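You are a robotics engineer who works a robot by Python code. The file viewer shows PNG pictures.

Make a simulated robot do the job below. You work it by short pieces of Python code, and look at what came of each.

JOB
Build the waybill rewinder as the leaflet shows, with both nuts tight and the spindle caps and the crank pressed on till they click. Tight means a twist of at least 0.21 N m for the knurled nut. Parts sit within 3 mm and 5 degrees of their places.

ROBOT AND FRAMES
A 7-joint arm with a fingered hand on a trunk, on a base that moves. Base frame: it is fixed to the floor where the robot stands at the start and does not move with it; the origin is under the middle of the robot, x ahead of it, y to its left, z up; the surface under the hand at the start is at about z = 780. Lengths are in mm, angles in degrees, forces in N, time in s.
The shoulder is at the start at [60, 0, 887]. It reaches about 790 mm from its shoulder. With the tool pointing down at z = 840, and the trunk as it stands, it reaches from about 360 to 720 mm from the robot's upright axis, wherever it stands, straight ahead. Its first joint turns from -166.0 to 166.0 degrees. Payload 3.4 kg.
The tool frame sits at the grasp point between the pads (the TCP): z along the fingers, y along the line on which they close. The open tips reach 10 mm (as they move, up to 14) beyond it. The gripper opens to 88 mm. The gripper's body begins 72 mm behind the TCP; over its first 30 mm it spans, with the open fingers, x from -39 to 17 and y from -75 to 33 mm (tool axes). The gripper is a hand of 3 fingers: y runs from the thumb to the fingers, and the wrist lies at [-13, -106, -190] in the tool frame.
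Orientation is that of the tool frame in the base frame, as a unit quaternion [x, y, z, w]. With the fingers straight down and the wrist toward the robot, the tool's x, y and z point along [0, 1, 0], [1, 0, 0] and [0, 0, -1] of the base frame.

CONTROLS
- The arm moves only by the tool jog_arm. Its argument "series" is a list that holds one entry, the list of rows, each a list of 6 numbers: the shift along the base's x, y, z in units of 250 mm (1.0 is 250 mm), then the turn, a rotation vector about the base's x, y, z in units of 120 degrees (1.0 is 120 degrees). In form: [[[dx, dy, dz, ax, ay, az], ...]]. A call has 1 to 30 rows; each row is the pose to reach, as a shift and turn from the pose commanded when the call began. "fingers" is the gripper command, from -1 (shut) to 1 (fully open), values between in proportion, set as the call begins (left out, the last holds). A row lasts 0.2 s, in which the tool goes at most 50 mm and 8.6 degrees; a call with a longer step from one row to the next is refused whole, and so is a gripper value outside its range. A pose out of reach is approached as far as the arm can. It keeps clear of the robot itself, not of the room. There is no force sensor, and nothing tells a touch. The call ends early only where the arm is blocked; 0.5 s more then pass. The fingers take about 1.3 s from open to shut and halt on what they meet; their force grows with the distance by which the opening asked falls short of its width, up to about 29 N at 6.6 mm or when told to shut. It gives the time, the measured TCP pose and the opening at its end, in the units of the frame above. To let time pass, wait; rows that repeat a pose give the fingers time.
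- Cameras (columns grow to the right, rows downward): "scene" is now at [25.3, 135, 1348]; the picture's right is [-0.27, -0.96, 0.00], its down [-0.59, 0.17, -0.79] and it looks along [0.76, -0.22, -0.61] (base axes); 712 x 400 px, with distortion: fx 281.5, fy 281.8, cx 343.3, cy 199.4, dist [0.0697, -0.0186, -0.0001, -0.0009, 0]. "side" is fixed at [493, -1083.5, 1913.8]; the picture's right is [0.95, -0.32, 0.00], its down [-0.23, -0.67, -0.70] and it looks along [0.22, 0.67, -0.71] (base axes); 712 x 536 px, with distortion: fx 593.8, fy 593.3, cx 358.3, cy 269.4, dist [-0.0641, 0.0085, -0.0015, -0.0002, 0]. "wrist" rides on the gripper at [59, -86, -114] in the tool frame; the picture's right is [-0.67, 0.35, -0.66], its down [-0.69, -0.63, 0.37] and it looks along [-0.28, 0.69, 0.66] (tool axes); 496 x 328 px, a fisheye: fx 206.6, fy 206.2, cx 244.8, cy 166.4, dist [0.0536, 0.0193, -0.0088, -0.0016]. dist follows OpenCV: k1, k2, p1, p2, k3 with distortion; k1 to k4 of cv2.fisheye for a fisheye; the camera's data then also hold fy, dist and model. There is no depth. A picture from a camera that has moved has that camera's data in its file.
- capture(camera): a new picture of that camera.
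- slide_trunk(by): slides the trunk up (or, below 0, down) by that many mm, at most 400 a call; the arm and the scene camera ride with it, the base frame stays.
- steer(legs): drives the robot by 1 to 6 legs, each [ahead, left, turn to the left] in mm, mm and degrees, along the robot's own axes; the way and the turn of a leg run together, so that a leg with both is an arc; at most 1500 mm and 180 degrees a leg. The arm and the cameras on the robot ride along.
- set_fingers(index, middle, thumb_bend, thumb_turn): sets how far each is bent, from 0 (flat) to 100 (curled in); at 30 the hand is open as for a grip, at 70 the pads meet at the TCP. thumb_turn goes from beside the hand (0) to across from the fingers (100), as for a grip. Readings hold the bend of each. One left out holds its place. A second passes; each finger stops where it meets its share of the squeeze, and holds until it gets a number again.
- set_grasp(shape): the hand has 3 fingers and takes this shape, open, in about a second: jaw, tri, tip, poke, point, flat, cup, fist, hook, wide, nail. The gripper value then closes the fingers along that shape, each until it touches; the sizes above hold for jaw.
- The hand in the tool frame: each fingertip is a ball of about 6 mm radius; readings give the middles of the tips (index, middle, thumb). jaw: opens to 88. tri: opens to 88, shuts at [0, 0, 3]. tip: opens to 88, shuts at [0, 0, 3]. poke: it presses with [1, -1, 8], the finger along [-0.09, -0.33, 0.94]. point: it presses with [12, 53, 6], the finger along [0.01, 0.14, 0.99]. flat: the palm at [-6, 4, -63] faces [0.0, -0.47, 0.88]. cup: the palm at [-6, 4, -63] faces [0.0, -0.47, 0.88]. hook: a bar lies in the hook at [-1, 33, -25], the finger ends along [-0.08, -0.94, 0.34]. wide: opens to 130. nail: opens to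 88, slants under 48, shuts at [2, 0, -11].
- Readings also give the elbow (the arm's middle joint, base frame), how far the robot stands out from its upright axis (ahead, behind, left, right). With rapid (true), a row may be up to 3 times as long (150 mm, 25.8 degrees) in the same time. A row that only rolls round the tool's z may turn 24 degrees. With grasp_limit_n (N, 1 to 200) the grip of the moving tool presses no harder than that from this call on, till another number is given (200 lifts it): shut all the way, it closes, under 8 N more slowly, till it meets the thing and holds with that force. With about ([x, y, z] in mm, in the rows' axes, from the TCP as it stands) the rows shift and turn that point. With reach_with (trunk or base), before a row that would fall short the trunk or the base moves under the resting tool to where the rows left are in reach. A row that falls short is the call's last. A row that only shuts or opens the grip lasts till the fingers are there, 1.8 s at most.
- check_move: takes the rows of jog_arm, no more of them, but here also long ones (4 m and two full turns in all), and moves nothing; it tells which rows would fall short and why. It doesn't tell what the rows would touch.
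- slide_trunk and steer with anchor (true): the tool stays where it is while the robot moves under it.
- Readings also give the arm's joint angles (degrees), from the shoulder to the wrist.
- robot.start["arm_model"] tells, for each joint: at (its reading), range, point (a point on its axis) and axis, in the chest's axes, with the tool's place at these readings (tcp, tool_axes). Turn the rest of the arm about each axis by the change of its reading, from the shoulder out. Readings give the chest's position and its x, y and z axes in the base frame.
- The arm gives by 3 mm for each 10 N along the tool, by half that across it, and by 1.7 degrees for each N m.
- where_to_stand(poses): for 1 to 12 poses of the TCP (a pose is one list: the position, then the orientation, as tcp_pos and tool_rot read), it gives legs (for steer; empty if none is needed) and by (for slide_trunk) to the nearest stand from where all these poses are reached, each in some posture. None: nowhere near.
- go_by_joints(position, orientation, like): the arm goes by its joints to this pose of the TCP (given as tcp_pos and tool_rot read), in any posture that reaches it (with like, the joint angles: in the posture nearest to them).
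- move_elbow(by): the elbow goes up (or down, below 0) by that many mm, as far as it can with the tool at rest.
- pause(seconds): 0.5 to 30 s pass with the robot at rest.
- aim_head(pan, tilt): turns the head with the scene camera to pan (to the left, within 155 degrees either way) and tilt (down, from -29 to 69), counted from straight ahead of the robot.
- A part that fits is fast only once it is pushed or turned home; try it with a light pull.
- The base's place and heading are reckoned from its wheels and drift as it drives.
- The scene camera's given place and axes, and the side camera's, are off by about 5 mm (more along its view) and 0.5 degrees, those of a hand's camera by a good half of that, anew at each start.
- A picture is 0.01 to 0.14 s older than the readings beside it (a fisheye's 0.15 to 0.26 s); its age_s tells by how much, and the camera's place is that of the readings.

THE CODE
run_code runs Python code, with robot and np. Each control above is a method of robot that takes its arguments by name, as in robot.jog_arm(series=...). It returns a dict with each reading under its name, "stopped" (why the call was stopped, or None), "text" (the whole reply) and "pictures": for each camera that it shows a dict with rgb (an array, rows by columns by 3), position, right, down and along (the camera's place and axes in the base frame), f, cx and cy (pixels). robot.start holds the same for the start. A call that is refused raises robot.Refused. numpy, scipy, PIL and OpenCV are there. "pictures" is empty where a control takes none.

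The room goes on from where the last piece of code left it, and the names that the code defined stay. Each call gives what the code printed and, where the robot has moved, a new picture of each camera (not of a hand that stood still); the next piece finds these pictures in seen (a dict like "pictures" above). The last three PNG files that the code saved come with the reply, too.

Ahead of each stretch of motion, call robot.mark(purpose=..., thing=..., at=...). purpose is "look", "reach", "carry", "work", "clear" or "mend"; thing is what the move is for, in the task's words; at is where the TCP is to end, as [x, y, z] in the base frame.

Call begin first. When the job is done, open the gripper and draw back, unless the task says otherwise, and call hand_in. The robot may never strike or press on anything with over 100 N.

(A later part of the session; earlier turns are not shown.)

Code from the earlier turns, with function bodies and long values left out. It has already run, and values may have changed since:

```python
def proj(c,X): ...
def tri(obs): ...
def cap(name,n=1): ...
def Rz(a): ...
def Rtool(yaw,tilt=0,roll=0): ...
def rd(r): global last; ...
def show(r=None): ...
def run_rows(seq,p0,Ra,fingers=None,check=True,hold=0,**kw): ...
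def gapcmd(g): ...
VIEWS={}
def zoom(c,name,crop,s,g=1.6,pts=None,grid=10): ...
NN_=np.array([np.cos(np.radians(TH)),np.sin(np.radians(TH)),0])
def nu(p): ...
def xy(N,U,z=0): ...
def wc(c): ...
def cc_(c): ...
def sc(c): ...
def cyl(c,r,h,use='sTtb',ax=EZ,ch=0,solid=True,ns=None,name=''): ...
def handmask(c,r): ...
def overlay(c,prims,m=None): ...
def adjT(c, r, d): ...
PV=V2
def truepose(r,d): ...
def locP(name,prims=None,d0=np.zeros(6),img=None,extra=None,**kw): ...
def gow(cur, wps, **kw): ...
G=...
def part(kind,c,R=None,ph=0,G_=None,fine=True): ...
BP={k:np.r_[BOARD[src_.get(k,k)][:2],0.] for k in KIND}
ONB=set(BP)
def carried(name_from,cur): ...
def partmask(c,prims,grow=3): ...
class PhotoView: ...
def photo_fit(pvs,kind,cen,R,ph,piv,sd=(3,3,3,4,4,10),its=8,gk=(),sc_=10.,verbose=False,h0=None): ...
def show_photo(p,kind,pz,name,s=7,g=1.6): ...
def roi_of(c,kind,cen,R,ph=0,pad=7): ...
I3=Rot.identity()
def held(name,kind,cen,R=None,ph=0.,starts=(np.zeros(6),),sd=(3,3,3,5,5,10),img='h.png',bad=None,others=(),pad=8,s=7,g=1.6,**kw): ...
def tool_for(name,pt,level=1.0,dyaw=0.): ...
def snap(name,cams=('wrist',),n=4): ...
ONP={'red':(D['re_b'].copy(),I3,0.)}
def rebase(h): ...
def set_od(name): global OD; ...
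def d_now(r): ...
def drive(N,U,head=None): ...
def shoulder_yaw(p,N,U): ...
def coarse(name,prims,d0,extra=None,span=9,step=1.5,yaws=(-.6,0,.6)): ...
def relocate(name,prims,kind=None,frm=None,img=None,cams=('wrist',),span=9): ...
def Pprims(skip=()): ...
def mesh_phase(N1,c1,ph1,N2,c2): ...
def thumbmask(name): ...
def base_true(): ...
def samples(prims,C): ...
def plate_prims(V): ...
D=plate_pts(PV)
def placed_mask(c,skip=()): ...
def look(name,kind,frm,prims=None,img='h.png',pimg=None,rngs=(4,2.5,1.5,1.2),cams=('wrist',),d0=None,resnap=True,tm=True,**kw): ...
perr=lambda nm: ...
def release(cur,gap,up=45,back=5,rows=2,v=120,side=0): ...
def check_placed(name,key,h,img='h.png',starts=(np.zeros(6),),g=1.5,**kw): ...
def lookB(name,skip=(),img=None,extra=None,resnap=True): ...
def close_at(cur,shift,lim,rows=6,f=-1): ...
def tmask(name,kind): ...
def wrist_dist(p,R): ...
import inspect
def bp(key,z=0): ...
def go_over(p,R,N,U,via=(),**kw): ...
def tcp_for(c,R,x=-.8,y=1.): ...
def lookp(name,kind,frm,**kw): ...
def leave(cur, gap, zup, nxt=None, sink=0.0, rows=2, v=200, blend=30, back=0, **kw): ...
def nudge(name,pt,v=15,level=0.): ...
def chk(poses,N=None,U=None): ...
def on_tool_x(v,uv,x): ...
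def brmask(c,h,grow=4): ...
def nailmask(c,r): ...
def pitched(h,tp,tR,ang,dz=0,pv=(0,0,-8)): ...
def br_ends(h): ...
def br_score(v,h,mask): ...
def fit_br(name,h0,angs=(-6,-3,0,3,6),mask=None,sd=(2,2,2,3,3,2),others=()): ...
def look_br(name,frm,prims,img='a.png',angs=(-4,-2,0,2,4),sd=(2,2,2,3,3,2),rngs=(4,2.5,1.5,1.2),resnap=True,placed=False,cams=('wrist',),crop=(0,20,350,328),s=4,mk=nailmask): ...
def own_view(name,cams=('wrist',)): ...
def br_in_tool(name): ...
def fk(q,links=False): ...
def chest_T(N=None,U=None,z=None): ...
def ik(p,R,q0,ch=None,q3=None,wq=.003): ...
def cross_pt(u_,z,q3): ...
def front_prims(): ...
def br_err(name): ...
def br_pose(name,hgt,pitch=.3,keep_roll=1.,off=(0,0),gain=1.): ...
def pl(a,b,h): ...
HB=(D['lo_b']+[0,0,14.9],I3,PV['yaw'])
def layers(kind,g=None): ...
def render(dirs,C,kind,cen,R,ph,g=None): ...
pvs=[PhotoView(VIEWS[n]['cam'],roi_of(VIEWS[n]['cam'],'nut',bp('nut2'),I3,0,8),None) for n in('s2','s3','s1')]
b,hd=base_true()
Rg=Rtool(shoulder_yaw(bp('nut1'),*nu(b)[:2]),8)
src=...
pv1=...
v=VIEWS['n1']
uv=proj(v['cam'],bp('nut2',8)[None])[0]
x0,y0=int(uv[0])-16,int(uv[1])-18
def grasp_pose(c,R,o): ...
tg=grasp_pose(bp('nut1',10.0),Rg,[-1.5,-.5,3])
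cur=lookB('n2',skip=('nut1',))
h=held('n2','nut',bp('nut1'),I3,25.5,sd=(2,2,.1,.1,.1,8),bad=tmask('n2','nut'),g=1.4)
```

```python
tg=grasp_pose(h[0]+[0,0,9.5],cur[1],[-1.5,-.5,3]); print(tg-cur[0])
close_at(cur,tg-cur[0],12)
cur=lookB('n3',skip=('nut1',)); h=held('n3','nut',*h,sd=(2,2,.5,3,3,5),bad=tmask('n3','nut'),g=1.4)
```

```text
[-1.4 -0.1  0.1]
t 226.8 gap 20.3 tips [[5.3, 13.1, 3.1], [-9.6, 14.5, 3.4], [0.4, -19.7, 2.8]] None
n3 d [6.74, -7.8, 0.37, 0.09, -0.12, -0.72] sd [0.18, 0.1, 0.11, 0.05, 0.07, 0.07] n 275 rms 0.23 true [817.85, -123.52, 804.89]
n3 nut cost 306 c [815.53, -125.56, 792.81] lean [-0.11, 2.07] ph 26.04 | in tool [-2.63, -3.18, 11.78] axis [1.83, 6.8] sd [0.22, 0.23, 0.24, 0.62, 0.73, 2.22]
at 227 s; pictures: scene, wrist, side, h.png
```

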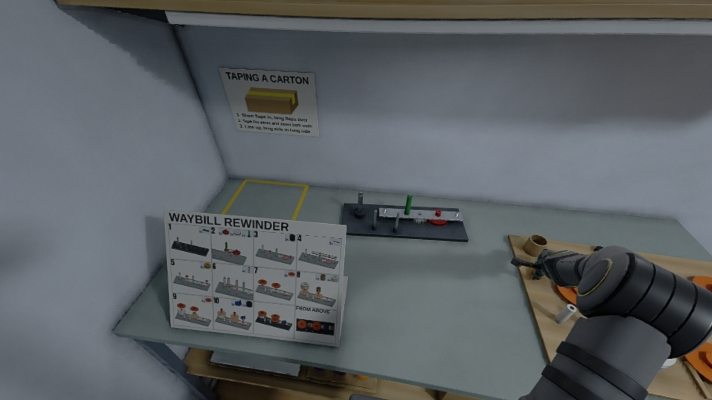

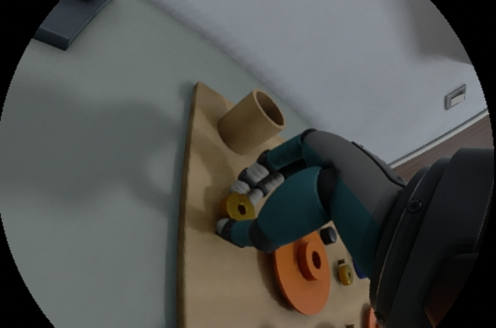

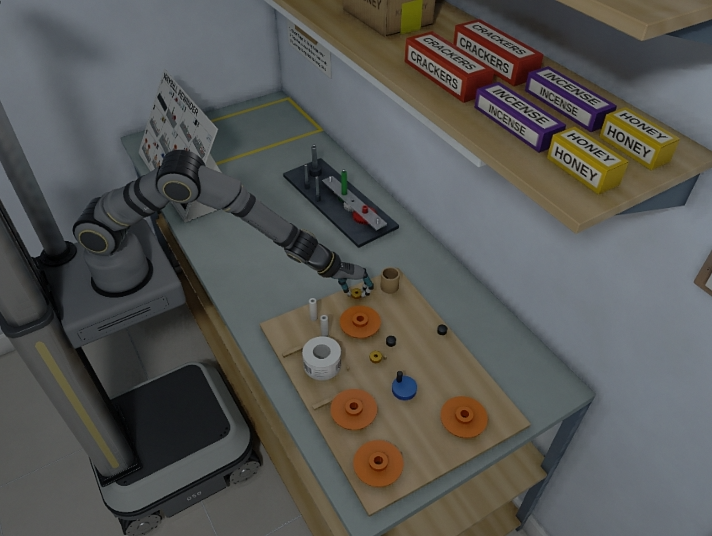

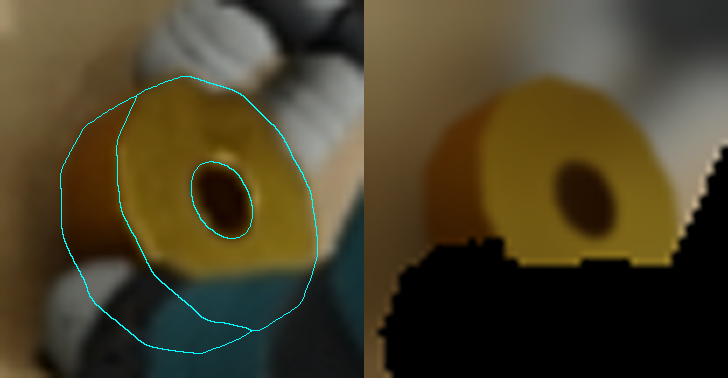

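```python
ONB.discard('nut1')
N_,U_=215,35
ph_=np.r_[D['sL_t'][:2]+[2,2],924]; Rp=Rtool(34,8)
robot.mark(purpose='carry',thing='first knurled nut',at=(D['sL_t']+[0,0,8]).round().tolist())
go_over(ph_,Rp,N_,U_,via=[(cur[0]+[0,0,75]+10*NN_,None),(xy(880,-60,926),Rtool(15,8))],v=220,blend=40); show()
def Pprims():
    L=[p for p in plate_prims(PV) if p.get('name') not in('lo','id','re','sL','sR')]
    L+=[p for p in part('bridge',*HB) if p['k']!='ring' and 'r' not in p]
    L+=[cyl(D['lo_b']+[0,0,20],G['gr_r'],76,'',name='tube')]
    return L
print([ (p['k'],p.get('name')) for p in Pprims()])
cur=relocate('n4',Pprims(),'nut','n3',img='a.png'); print(nu(cur[0]))
h=held('n4','nut',*carried('n3',cur),sd=(1,1,.7,3,3,5),bad=tmask('n4','nut'))
```

```text
rows 15 t 230.3 tcp [892.5, 298.4, 921.5] moved-asked [-1.1  3.7 -2.8] gap 17.8 q [-6.1, 60.0, -6.0, 44.9, 30.2, 34.1, -35.3]
drove [-2.2, 45.5] 0.0 -> nu [214.3  35. ] 12.73 t 231.5 None
t 231.5 tcp [879.2, 342.1, 921.0] rot [0.462, 0.884, 0.063, 0.038] gap 17.8 bend [63.0, 62.0, 59.0, 100.0] 
  q [-6.0, 60.0, -6.0, 45.0, 30.3, 33.9, -35.4] base [191.8, 80.6, 13.2] chest [192.1, 81.5, 1040.2] stopped None
[('edge', 'back'), ('edge', 'left'), ('edge', 'right'), ('edge', 'front'), ('cyl', 'boss'), ('cyl', 'sup'), ('cyl', 'suptip'), ('cyl', 'rbA'), ('cyl', 'rA'), ('cyl', 'rbB'), ('cyl', 'rB'), ('line', 'bridge'), ('line', 'bridge'), ('line', 'bridge'), ('line', 'bridge'), ('cyl', 'tube')]
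n4 d [9.94, -11.02, -0.43, 0.01, -0.07, -0.61] sd [0.12, 0.11, 0.18, 0.07, 0.06, 0.05] n 328 rms 0.18 true [888.97, 331.25, 921.8]
  drift [-2.56, -2.33, -0.8, -0.04, -0.07, 0.11]
  base [211.4  31.9] 12.84
[940.  127.7 921.8]
n4 nut cost 324 c [889.2, 328.29, 909.29] lean [-2.83, -0.32] ph 29.04 | in tool [-2.5, -3.29, 12.18] axis [0.95, 5.91] sd [0.27, 0.1, 0.25, 0.74, 0.39, 1.03]
at 231 s; pictures: scene, wrist, side, a.png, h.png
```

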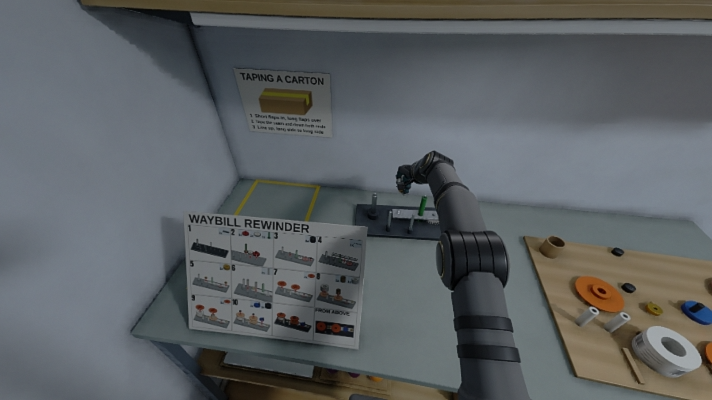

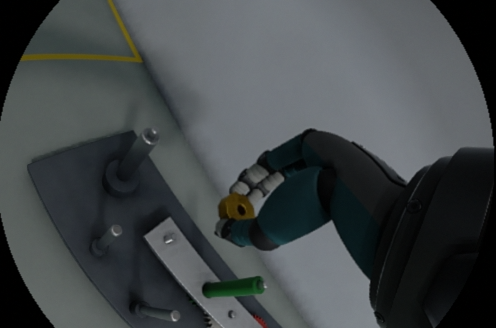

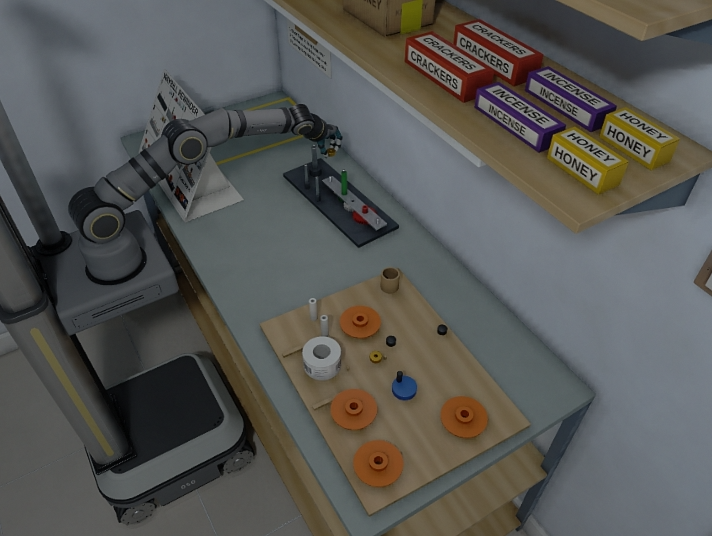

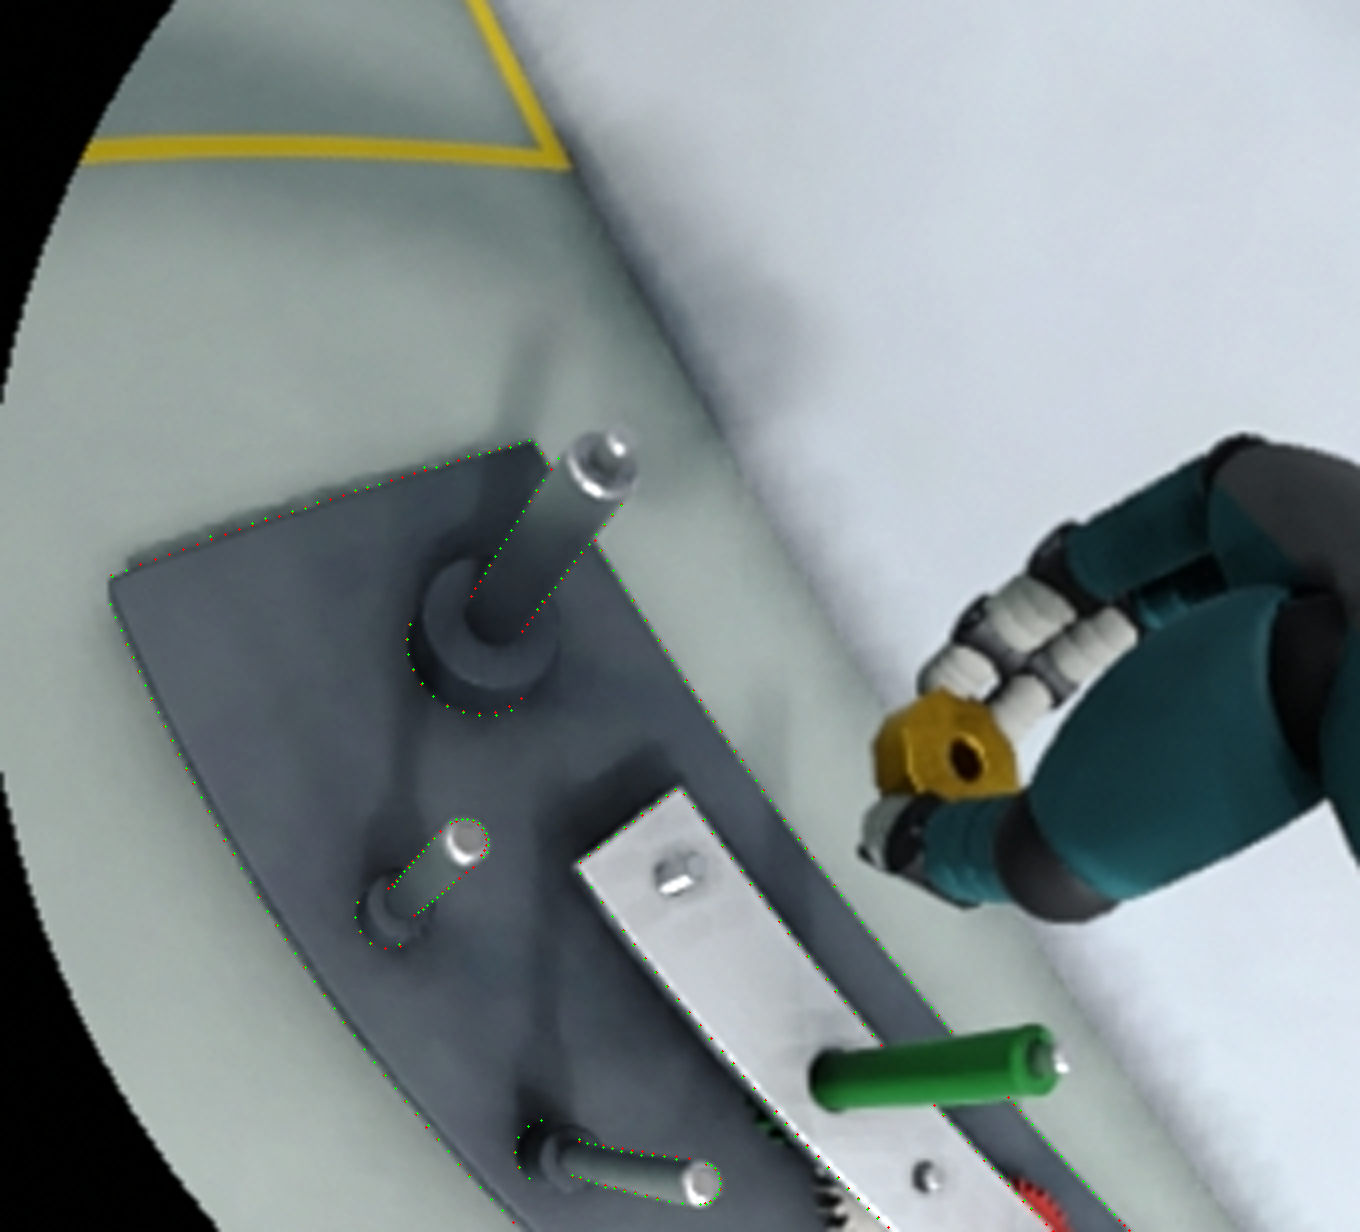

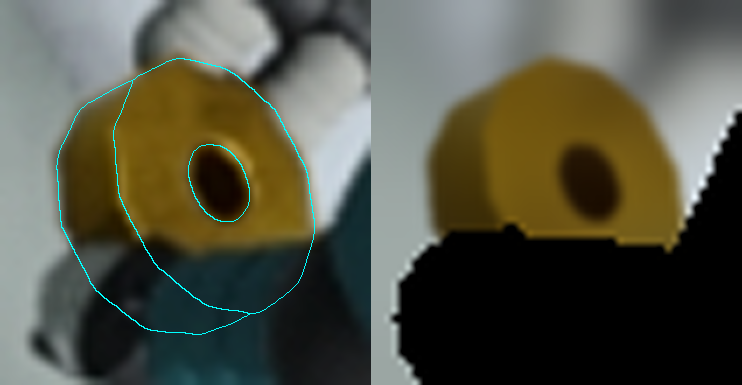

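```python
def yaw_of(R): y=R.apply([0,1,0]); return np.degrees(np.arctan2(y[1],y[0]))
def look2(name,kind,frm,prims,img='h.png',pimg=None,sd=(1,1,.7,2,2,5),resnap=True,extra=None,cams=('wrist',),**kw):
    if resnap: snap(name,cams)
    v=VIEWS[name]; d0=d_now(v['r']); c=adjT(wc(v['wrist']),v['r'],d0); ex=partmask(c,part(kind,*carried(frm,truepose(v['r'],d0))),5)|placed_mask(c)
    if extra is not None: ex|=extra
    cur=locP(name,prims,d0,extra=ex,img=pimg,rngs=(4,2.5,1.5,1.2),prior=np.array([3,3,1.5,.12,.12,.3])); set_od(name)
    kw.setdefault('bad',tmask(name,kind)); held(name,kind,*carried(frm,cur),img=img,sd=sd,**kw); return cur
for k in ('red','white','green','sp1','sp2'): pass
ONP_all=dict(ONP); ONP={'green':ONP['green']}   # the others lie under the bridge now
tg,Rt=tool_for('n4',D['sL_t']+[0,0,3.5],level=.8,dyaw=46-yaw_of(cur[1])); print(wrist_dist(tg,Rt),wrist_dist(tg-[0,0,18],Rt))
gow(cur,[(tg+[0,0,15],Rt),(tg,None,45)],v=110,hold=1,blend=8)
cur=look2('n5','nut','n4',Pprims(),pimg='a.png'); print('err',VIEWS['n5']['held'][0]-D['sL_t'])
```

```text
567.6262846190459 568.430522641788
rows 6 t 233.1 tcp [875.2, 344.8, 847.3] moved-asked [ 0.8 -0.8  1.1] gap 17.8 q [-1.0, 74.5, 2.2, 31.5, 31.6, 40.4, -50.2]
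n5 d [9.25, -8.34, 1.02, 0.09, -0.04, -0.63] sd [0.06, 0.07, 0.1, 0.04, 0.04, 0.04] n 242 rms 0.17 true [883.61, 336.29, 847.84]
n5 nut cost 365 c [884.0, 333.27, 835.29] lean [-0.91, -0.36] ph 28.91 | in tool [-2.52, -3.28, 12.23] axis [1.05, 5.53] sd [0.25, 0.13, 0.26, 0.74, 0.46, 1.04]
err [-0.5  1.5  4.2]
at 233 s; pictures: scene, wrist, side, a.png, h.png
```

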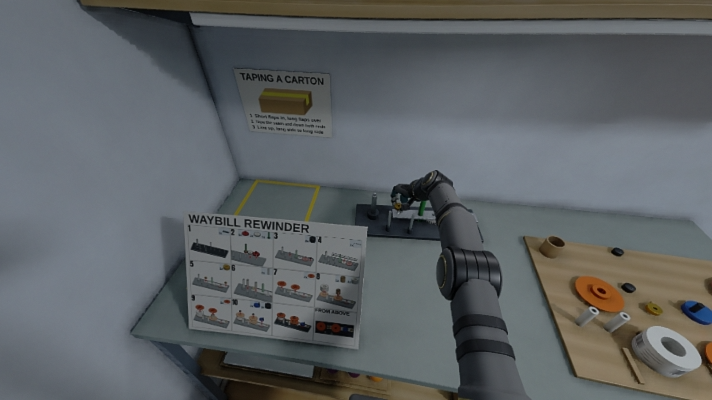

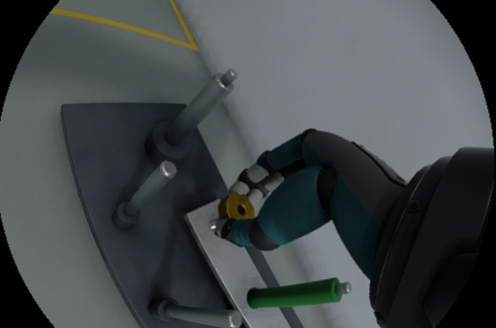

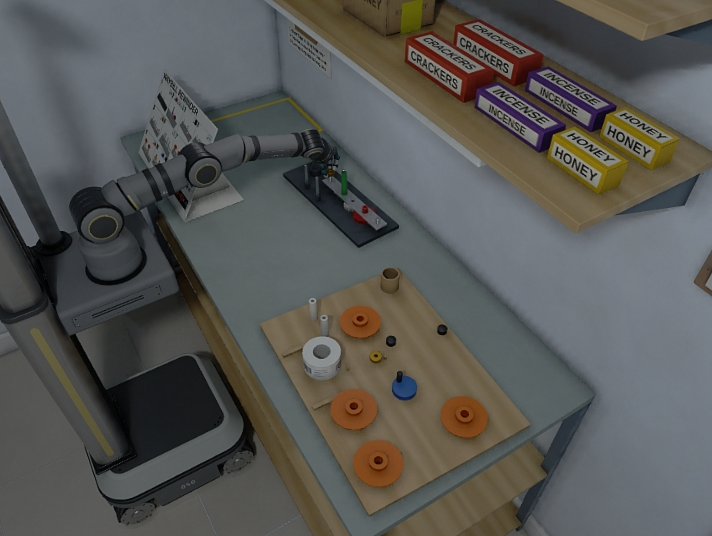

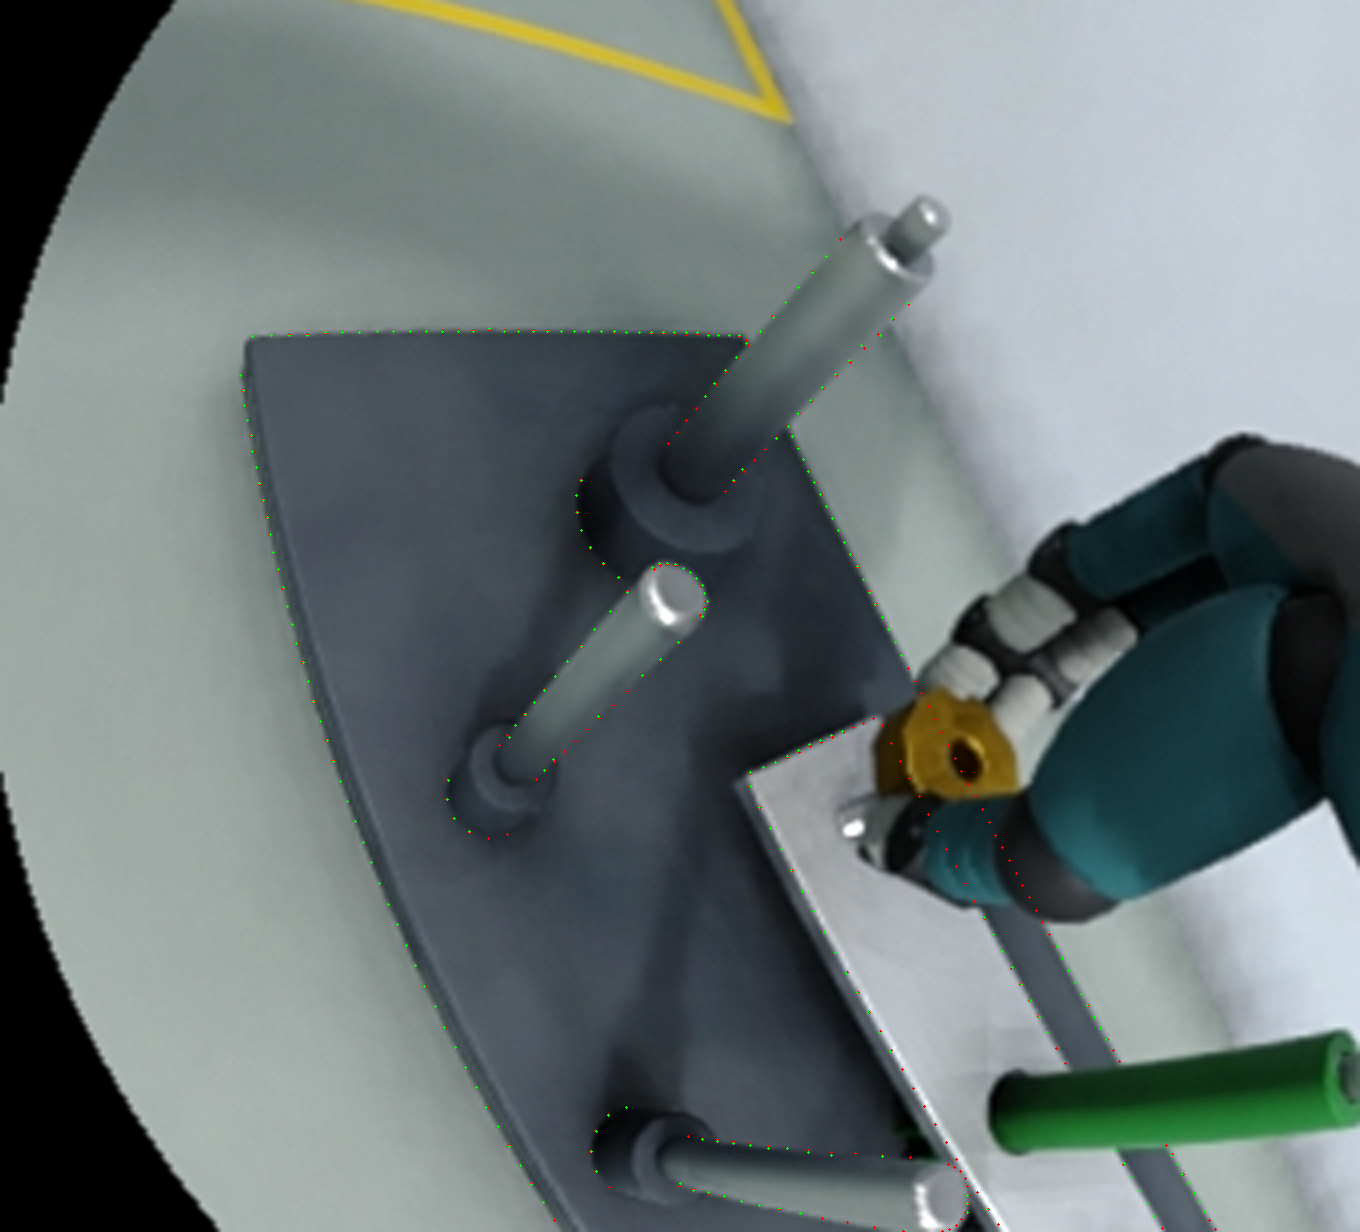

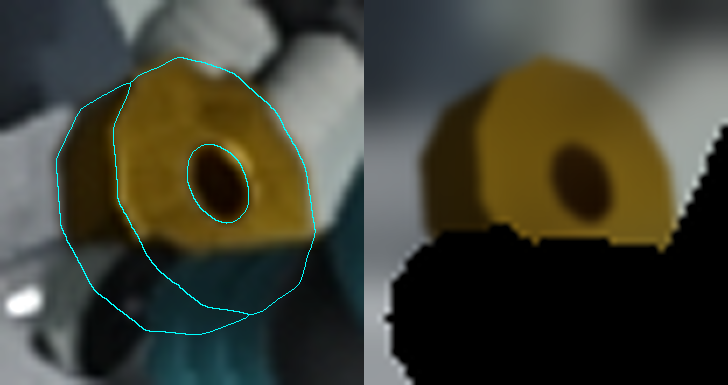

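```python
nudge('n5',D['sL_t']+[0,0,1.2])
cur=look2('n6','nut','n5',Pprims()); print('err',VIEWS['n6']['held'][0]-D['sL_t'],last['fingertips'])
```

```text
rows 2 t 234.1 tcp [875.3, 343.4, 844.8] moved-asked [-0.4  0.1  0.5] gap 17.8 q [-0.8, 74.9, 2.4, 31.3, 31.6, 40.3, -50.6]
n6 d [8.29, -8.22, -0.74, 0.07, 0.04, -0.62] sd [0.05, 0.06, 0.1, 0.04, 0.04, 0.04] n 244 rms 0.18 true [884.47, 334.66, 843.98]
n6 nut cost 317 c [884.97, 331.68, 831.32] lean [-1.0, -0.33] ph 28.0 | in tool [-2.58, -3.18, 12.35] axis [1.13, 5.44] sd [0.31, 0.14, 0.29, 0.69, 0.39, 1.31]
err [ 0.5 -0.1  0.3] [[4.9, 12.9, 3.2], [-9.6, 14.5, 3.4], [1.6, -19.7, 3.1]]
at 234 s; pictures: scene, wrist, side, h.png
```

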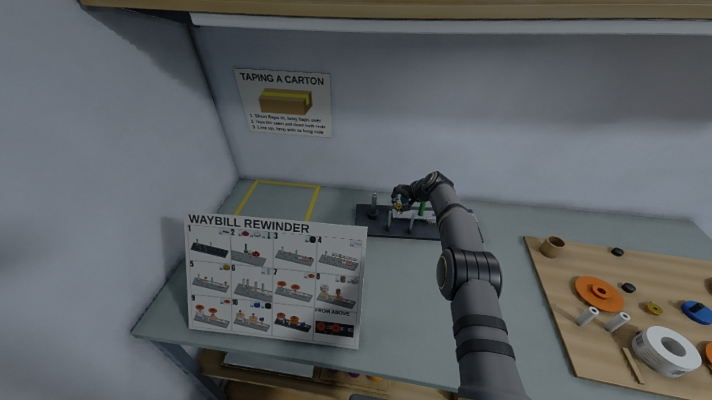

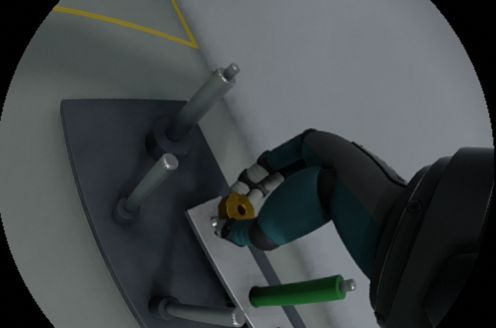

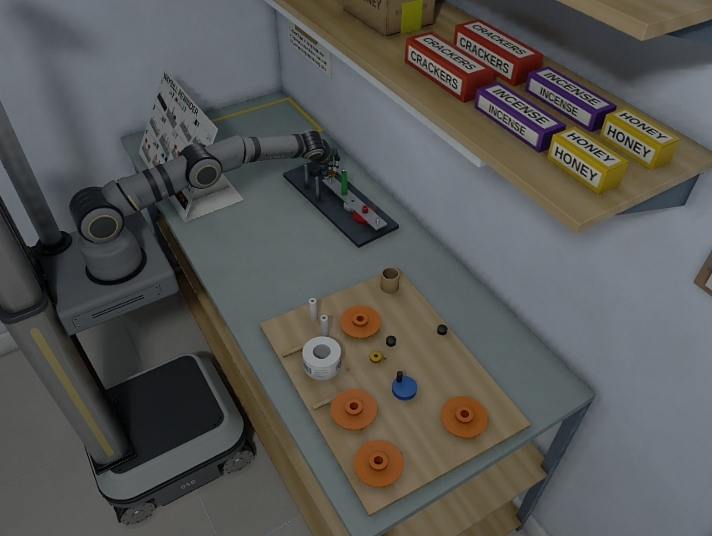

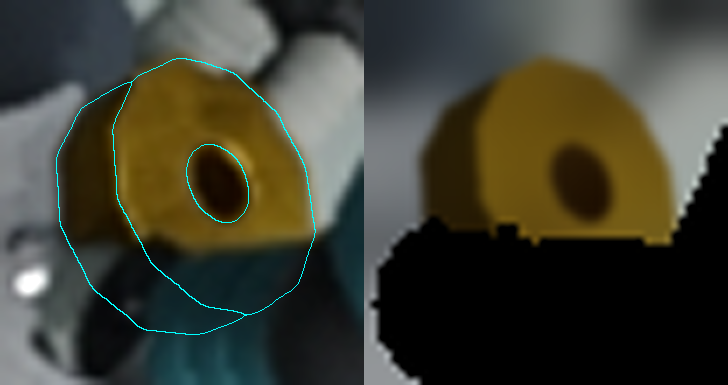

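```python
gow(cur,[(cur[0]+[-.2,0,-6],None)],v=9,hold=1)
cur=look2('n7','nut','n6',Pprims(),sd=(1,1,2,3,3,5)); print('err',VIEWS['n7']['held'][0]-D['sL_t'],last['fingertips'])
```

```text
rows 4 t 235.1 tcp [875.5, 343.6, 837.7] moved-asked [ 0.4  0.2 -1.1] gap 17.7 q [-0.7, 75.9, 2.5, 30.5, 31.7, 40.1, -50.7]
n7 d [8.8, -8.32, 0.28, 0.03, -0.12, -0.69] sd [0.05, 0.06, 0.09, 0.04, 0.04, 0.04] n 237 rms 0.2 true [884.11, 334.16, 838.8]
n7 nut cost 329 c [885.06, 331.28, 825.6] lean [-1.8, -0.5] ph 27.18 | in tool [-2.84, -2.86, 12.93] axis [1.63, 4.78] sd [0.33, 0.15, 0.33, 0.8, 0.4, 1.22]
err [ 0.5 -0.5 -5.4] [[4.9, 12.9, 3.2], [-9.6, 14.5, 3.4], [1.6, -19.7, 3.1]]
at 235 s; pictures: scene, wrist, side, h.png
```

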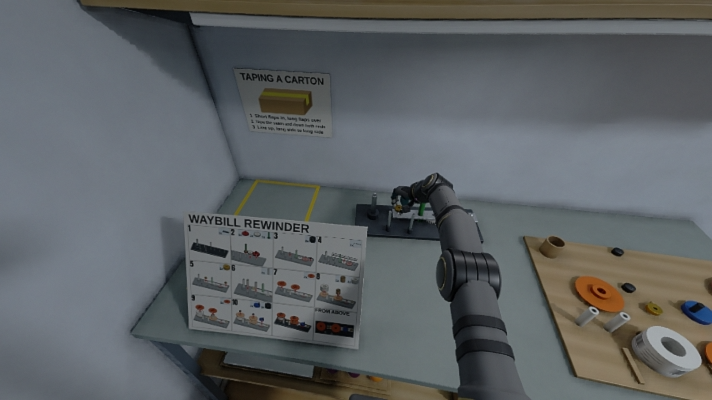

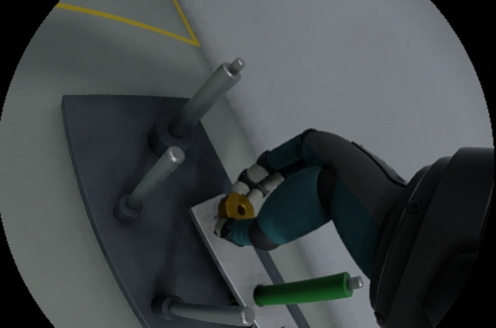

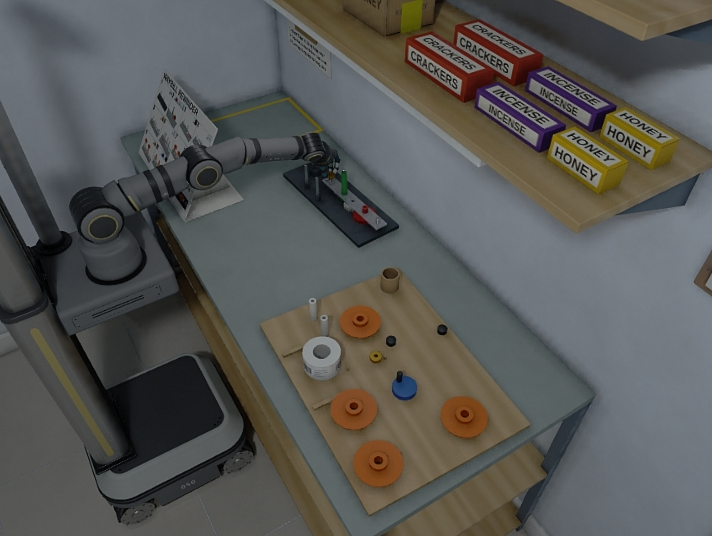

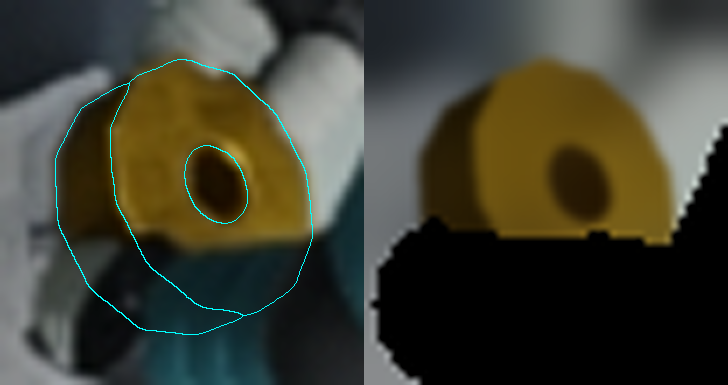

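```python
gow(cur,[(cur[0]+[-.1,.2,-6],None)],v=9,hold=1)
cur=look2('n8','nut','n7',Pprims(),sd=(.7,.7,2,2,2,5)); print('err',VIEWS['n8']['held'][0]-D['sL_b'],last['fingertips'])
```

```text
rows 4 t 236.7 tcp [874.6, 343.1, 831.3] moved-asked [-0.8 -0.7 -0.4] gap 18.5 q [-0.7, 76.6, 2.7, 30.4, 31.7, 39.6, -51.1]
n8 d [8.39, -8.64, -0.52, 0.12, -0.03, -0.6] sd [0.05, 0.06, 0.08, 0.04, 0.04, 0.04] n 238 rms 0.16 true [883.55, 334.37, 832.04]
n8 nut cost 381 c [884.17, 331.25, 819.26] lean [-1.54, 0.01] ph 29.18 | in tool [-2.76, -3.21, 12.47] axis [1.8, 5.27] sd [0.34, 0.14, 0.34, 0.79, 0.47, 1.06]
err [-0.4 -0.5 25.3] [[4.3, 13.3, 2.8], [-9.6, 14.5, 3.4], [1.3, -19.3, 2.2]]
at 237 s; pictures: scene, wrist, side, h.png
```

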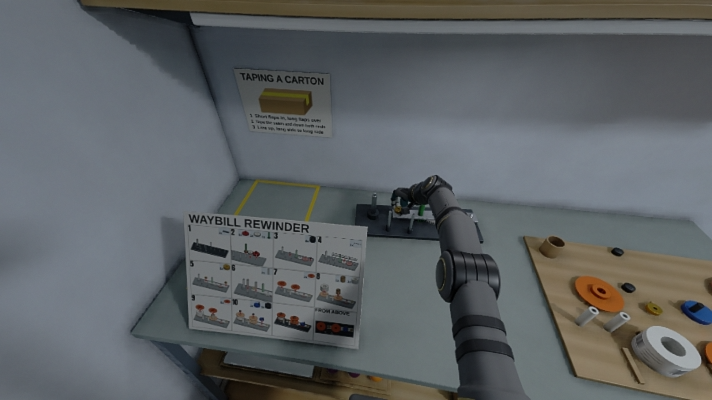

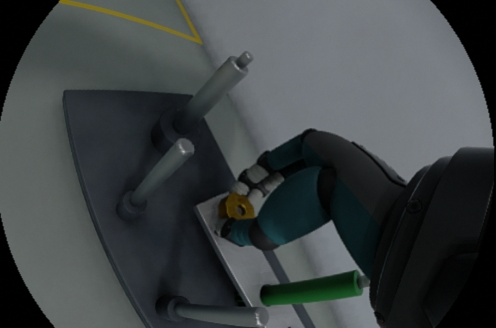

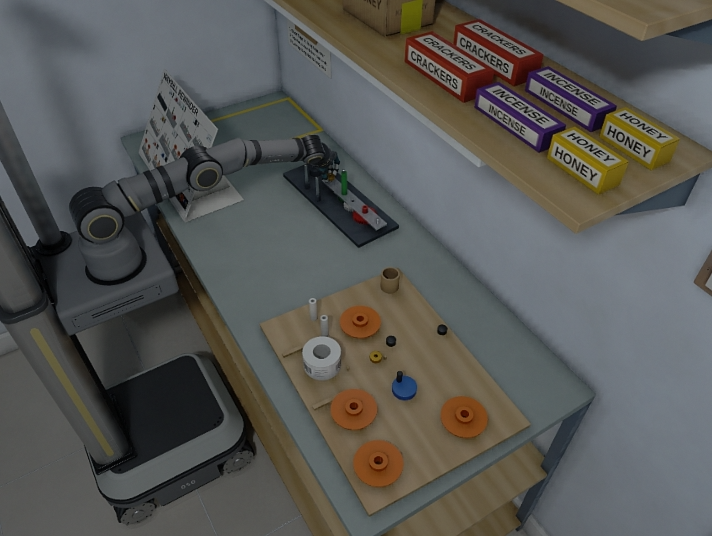

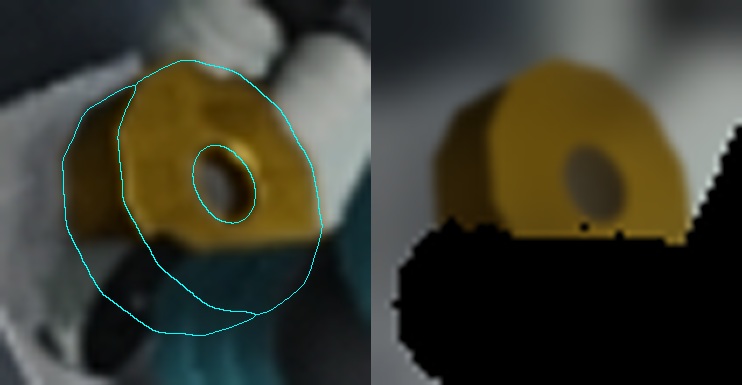

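```python
gow(cur,[(cur[0]+[.1,.2,-4],None)],v=7,hold=1)
cur=look2('n9','nut','n8',Pprims(),sd=(.7,.7,2,2,2,5)); print('err',VIEWS['n9']['held'][0]-D['sL_b'],last['fingertips'])
```

```text
rows 3 t 237.6 tcp [875.5, 343.1, 830.8] moved-asked [ 0.8 -0.2  3.5] gap 19.3 q [-0.8, 76.8, 2.8, 30.4, 31.8, 39.3, -51.2]
n9 d [8.15, -9.23, 0.27, 0.0, -0.02, -0.6] sd [0.05, 0.06, 0.08, 0.04, 0.04, 0.04] n 232 rms 0.17 true [883.7, 334.73, 830.8]
n9 nut cost 342 c [884.17, 331.5, 819.26] lean [-1.23, -0.74] ph 28.86 | in tool [-2.72, -3.27, 11.22] axis [1.02, 5.05] sd [0.32, 0.16, 0.33, 0.74, 0.48, 1.33]
err [-0.4 -0.3 25.3] [[5.1, 12.1, 3.7], [-9.6, 14.5, 3.4], [1.3, -19.3, 2.2]]
at 238 s; pictures: scene, wrist, side, h.png
```

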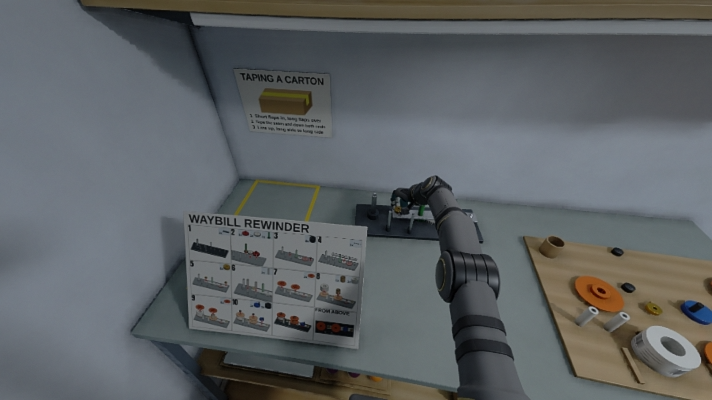

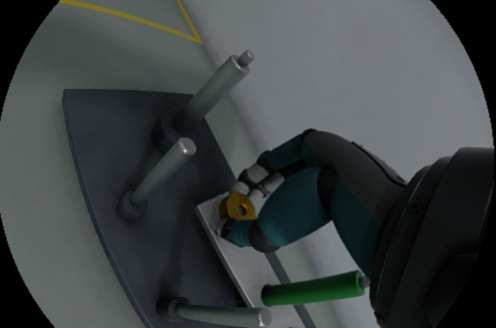

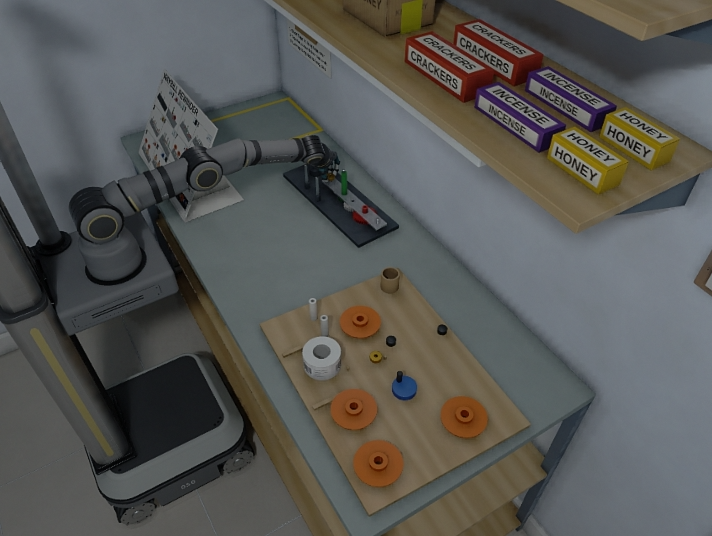

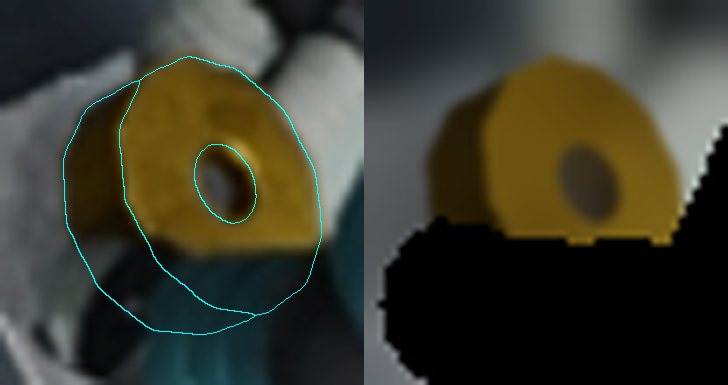

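```python
c1=cc_(cap('scene',4)); c2=sc(cap('side',4))
zoom(c1,'a.png',(330,200,400,260),10,1.4); zoom(c2,'b.png',(150,60,250,230),6,1.6)
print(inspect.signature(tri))
ch=chest_T(); tp,tR=cur; axp=D['sL_b']
def about_axis(p,R,ax,ang,dz=0): Q=Rz(ang); return np.r_[ax[:2],p[2]]+Q.apply(p-np.r_[ax[:2],p[2]])+[0,0,dz],Q*R
cor=xy(640,208,1047)
for yw in (46,15,-10,-16,-20):
    p_,R_=about_axis(tp,tR,axp,yw-yaw_of(tR)); out=[]
    for q3 in (-40,-25,-10):
        qq,e=ik(p_,R_,last['joint angles'],ch,q3); L=ch[1].apply(fk(qq,True)[2])+ch[0]; A,B=L[3],L[5]; t=np.clip((cor-A)@(B-A)/((B-A)@(B-A)),0,1); out.append((q3,round(np.linalg.norm(A+t*(B-A)-cor)),np.round(qq[3:]).tolist()))
    print(yw,round(wrist_dist(p_,R_),1),out)
```

```text
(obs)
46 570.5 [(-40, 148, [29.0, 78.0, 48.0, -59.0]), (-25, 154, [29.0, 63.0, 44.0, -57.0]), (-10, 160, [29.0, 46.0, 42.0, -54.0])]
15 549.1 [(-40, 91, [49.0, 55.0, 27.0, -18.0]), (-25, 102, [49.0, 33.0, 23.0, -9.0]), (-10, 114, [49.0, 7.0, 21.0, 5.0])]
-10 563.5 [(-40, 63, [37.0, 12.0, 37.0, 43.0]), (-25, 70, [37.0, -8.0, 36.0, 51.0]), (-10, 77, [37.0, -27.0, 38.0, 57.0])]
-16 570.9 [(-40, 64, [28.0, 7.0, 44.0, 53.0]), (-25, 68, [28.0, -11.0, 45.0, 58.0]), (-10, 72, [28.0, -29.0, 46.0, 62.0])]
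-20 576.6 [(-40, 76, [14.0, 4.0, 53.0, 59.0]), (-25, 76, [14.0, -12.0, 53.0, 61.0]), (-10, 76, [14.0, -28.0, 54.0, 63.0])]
at 238 s; pictures: a.png, b.png
```

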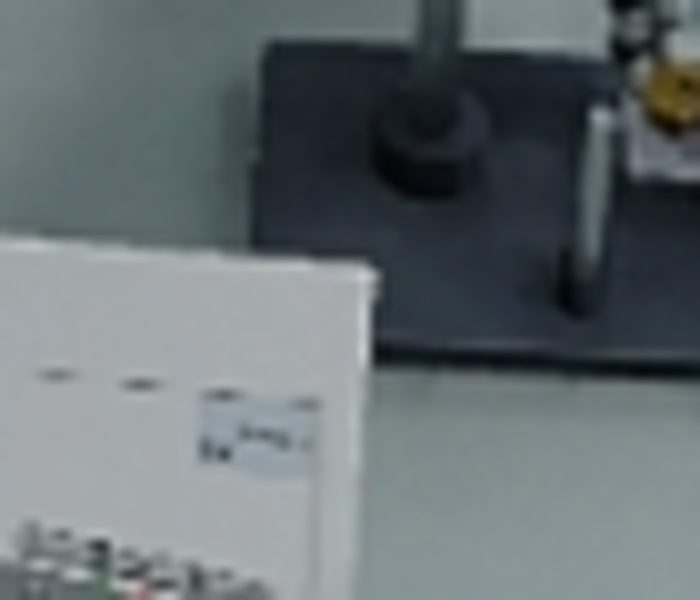

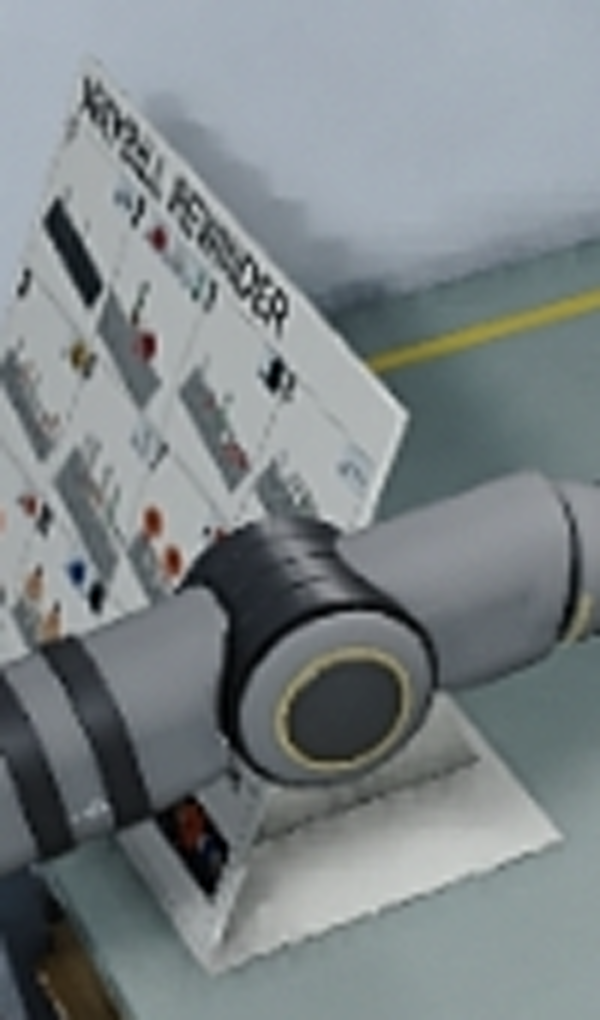

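```python
def arc(p,R,ax,ang,dz0=0,dz1=0,step=8.2,ease=True):
    n=max(1,int(np.ceil(abs(ang)/step+(.6 if ease else 0)))); w=np.ones(n)
    if ease and n>2: w[0]=w[-1]=.7
    f_=np.cumsum(w)/w.sum(); return [about_axis(p,R,ax,ang*x,dz0+(dz1-dz0)*x) for x in f_]
robot.mark(purpose='work',thing='first knurled nut',at=about_axis(*cur,axp,-60)[0].round().tolist())
r=run_rows(arc(*cur,axp,-60,1.0,1.0),*cur,hold=1); show(); print(last['fingertips'])
cur=look2('n10','nut','n9',Pprims(),sd=(.7,.7,2,2,2,8),pimg='a.png')
def nut_state(name,k):
    h=rebase(VIEWS[name]['held']); e=h[0]-D[k+'_b']; print('  nut off',np.round(e[:2],2),'h %.2f'%e[2],'phase %.1f'%(h[2]%30),'tool yaw %.1f'%yaw_of(VIEWS[name]['true'][1])); return h
nut_state('n9','sL'); nut_state('n10','sL');
```

```text
t 239.7 tcp [878.3, 343.7, 831.2] rot [0.783, 0.619, 0.038, 0.041] gap 19.1 bend [64.0, 62.0, 60.0, 100.0] 
  q [-28.1, 82.7, -52.8, 32.0, 24.5, 42.1, 45.1] base [191.8, 80.5, 13.2] chest [190.9, 81.0, 1040.5] stopped None
[[5.1, 12.1, 3.7], [-8.7, 14.8, 3.6], [-0.8, -18.6, 2.2]]
n10 d [8.47, -9.38, -0.3, -0.0, 0.21, -0.38] sd [0.06, 0.07, 0.09, 0.04, 0.05, 0.04] n 204 rms 0.28 true [886.5, 335.44, 830.83]
n10 nut cost 394 c [883.51, 332.55, 820.11] lean [-0.85, 0.11] ph 33.62 | in tool [-3.6, -3.36, 10.39] axis [0.37, 5.39] sd [0.26, 0.24, 0.31, 0.64, 0.94, 1.58]
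  nut off [-0.3 -0.3] h 25.31 phase 2.1 tool yaw 45.8
  nut off [-1.   0.8] h 26.16 phase 7.3 tool yaw -13.8
at 240 s; pictures: scene, wrist, side, a.png, h.png
```

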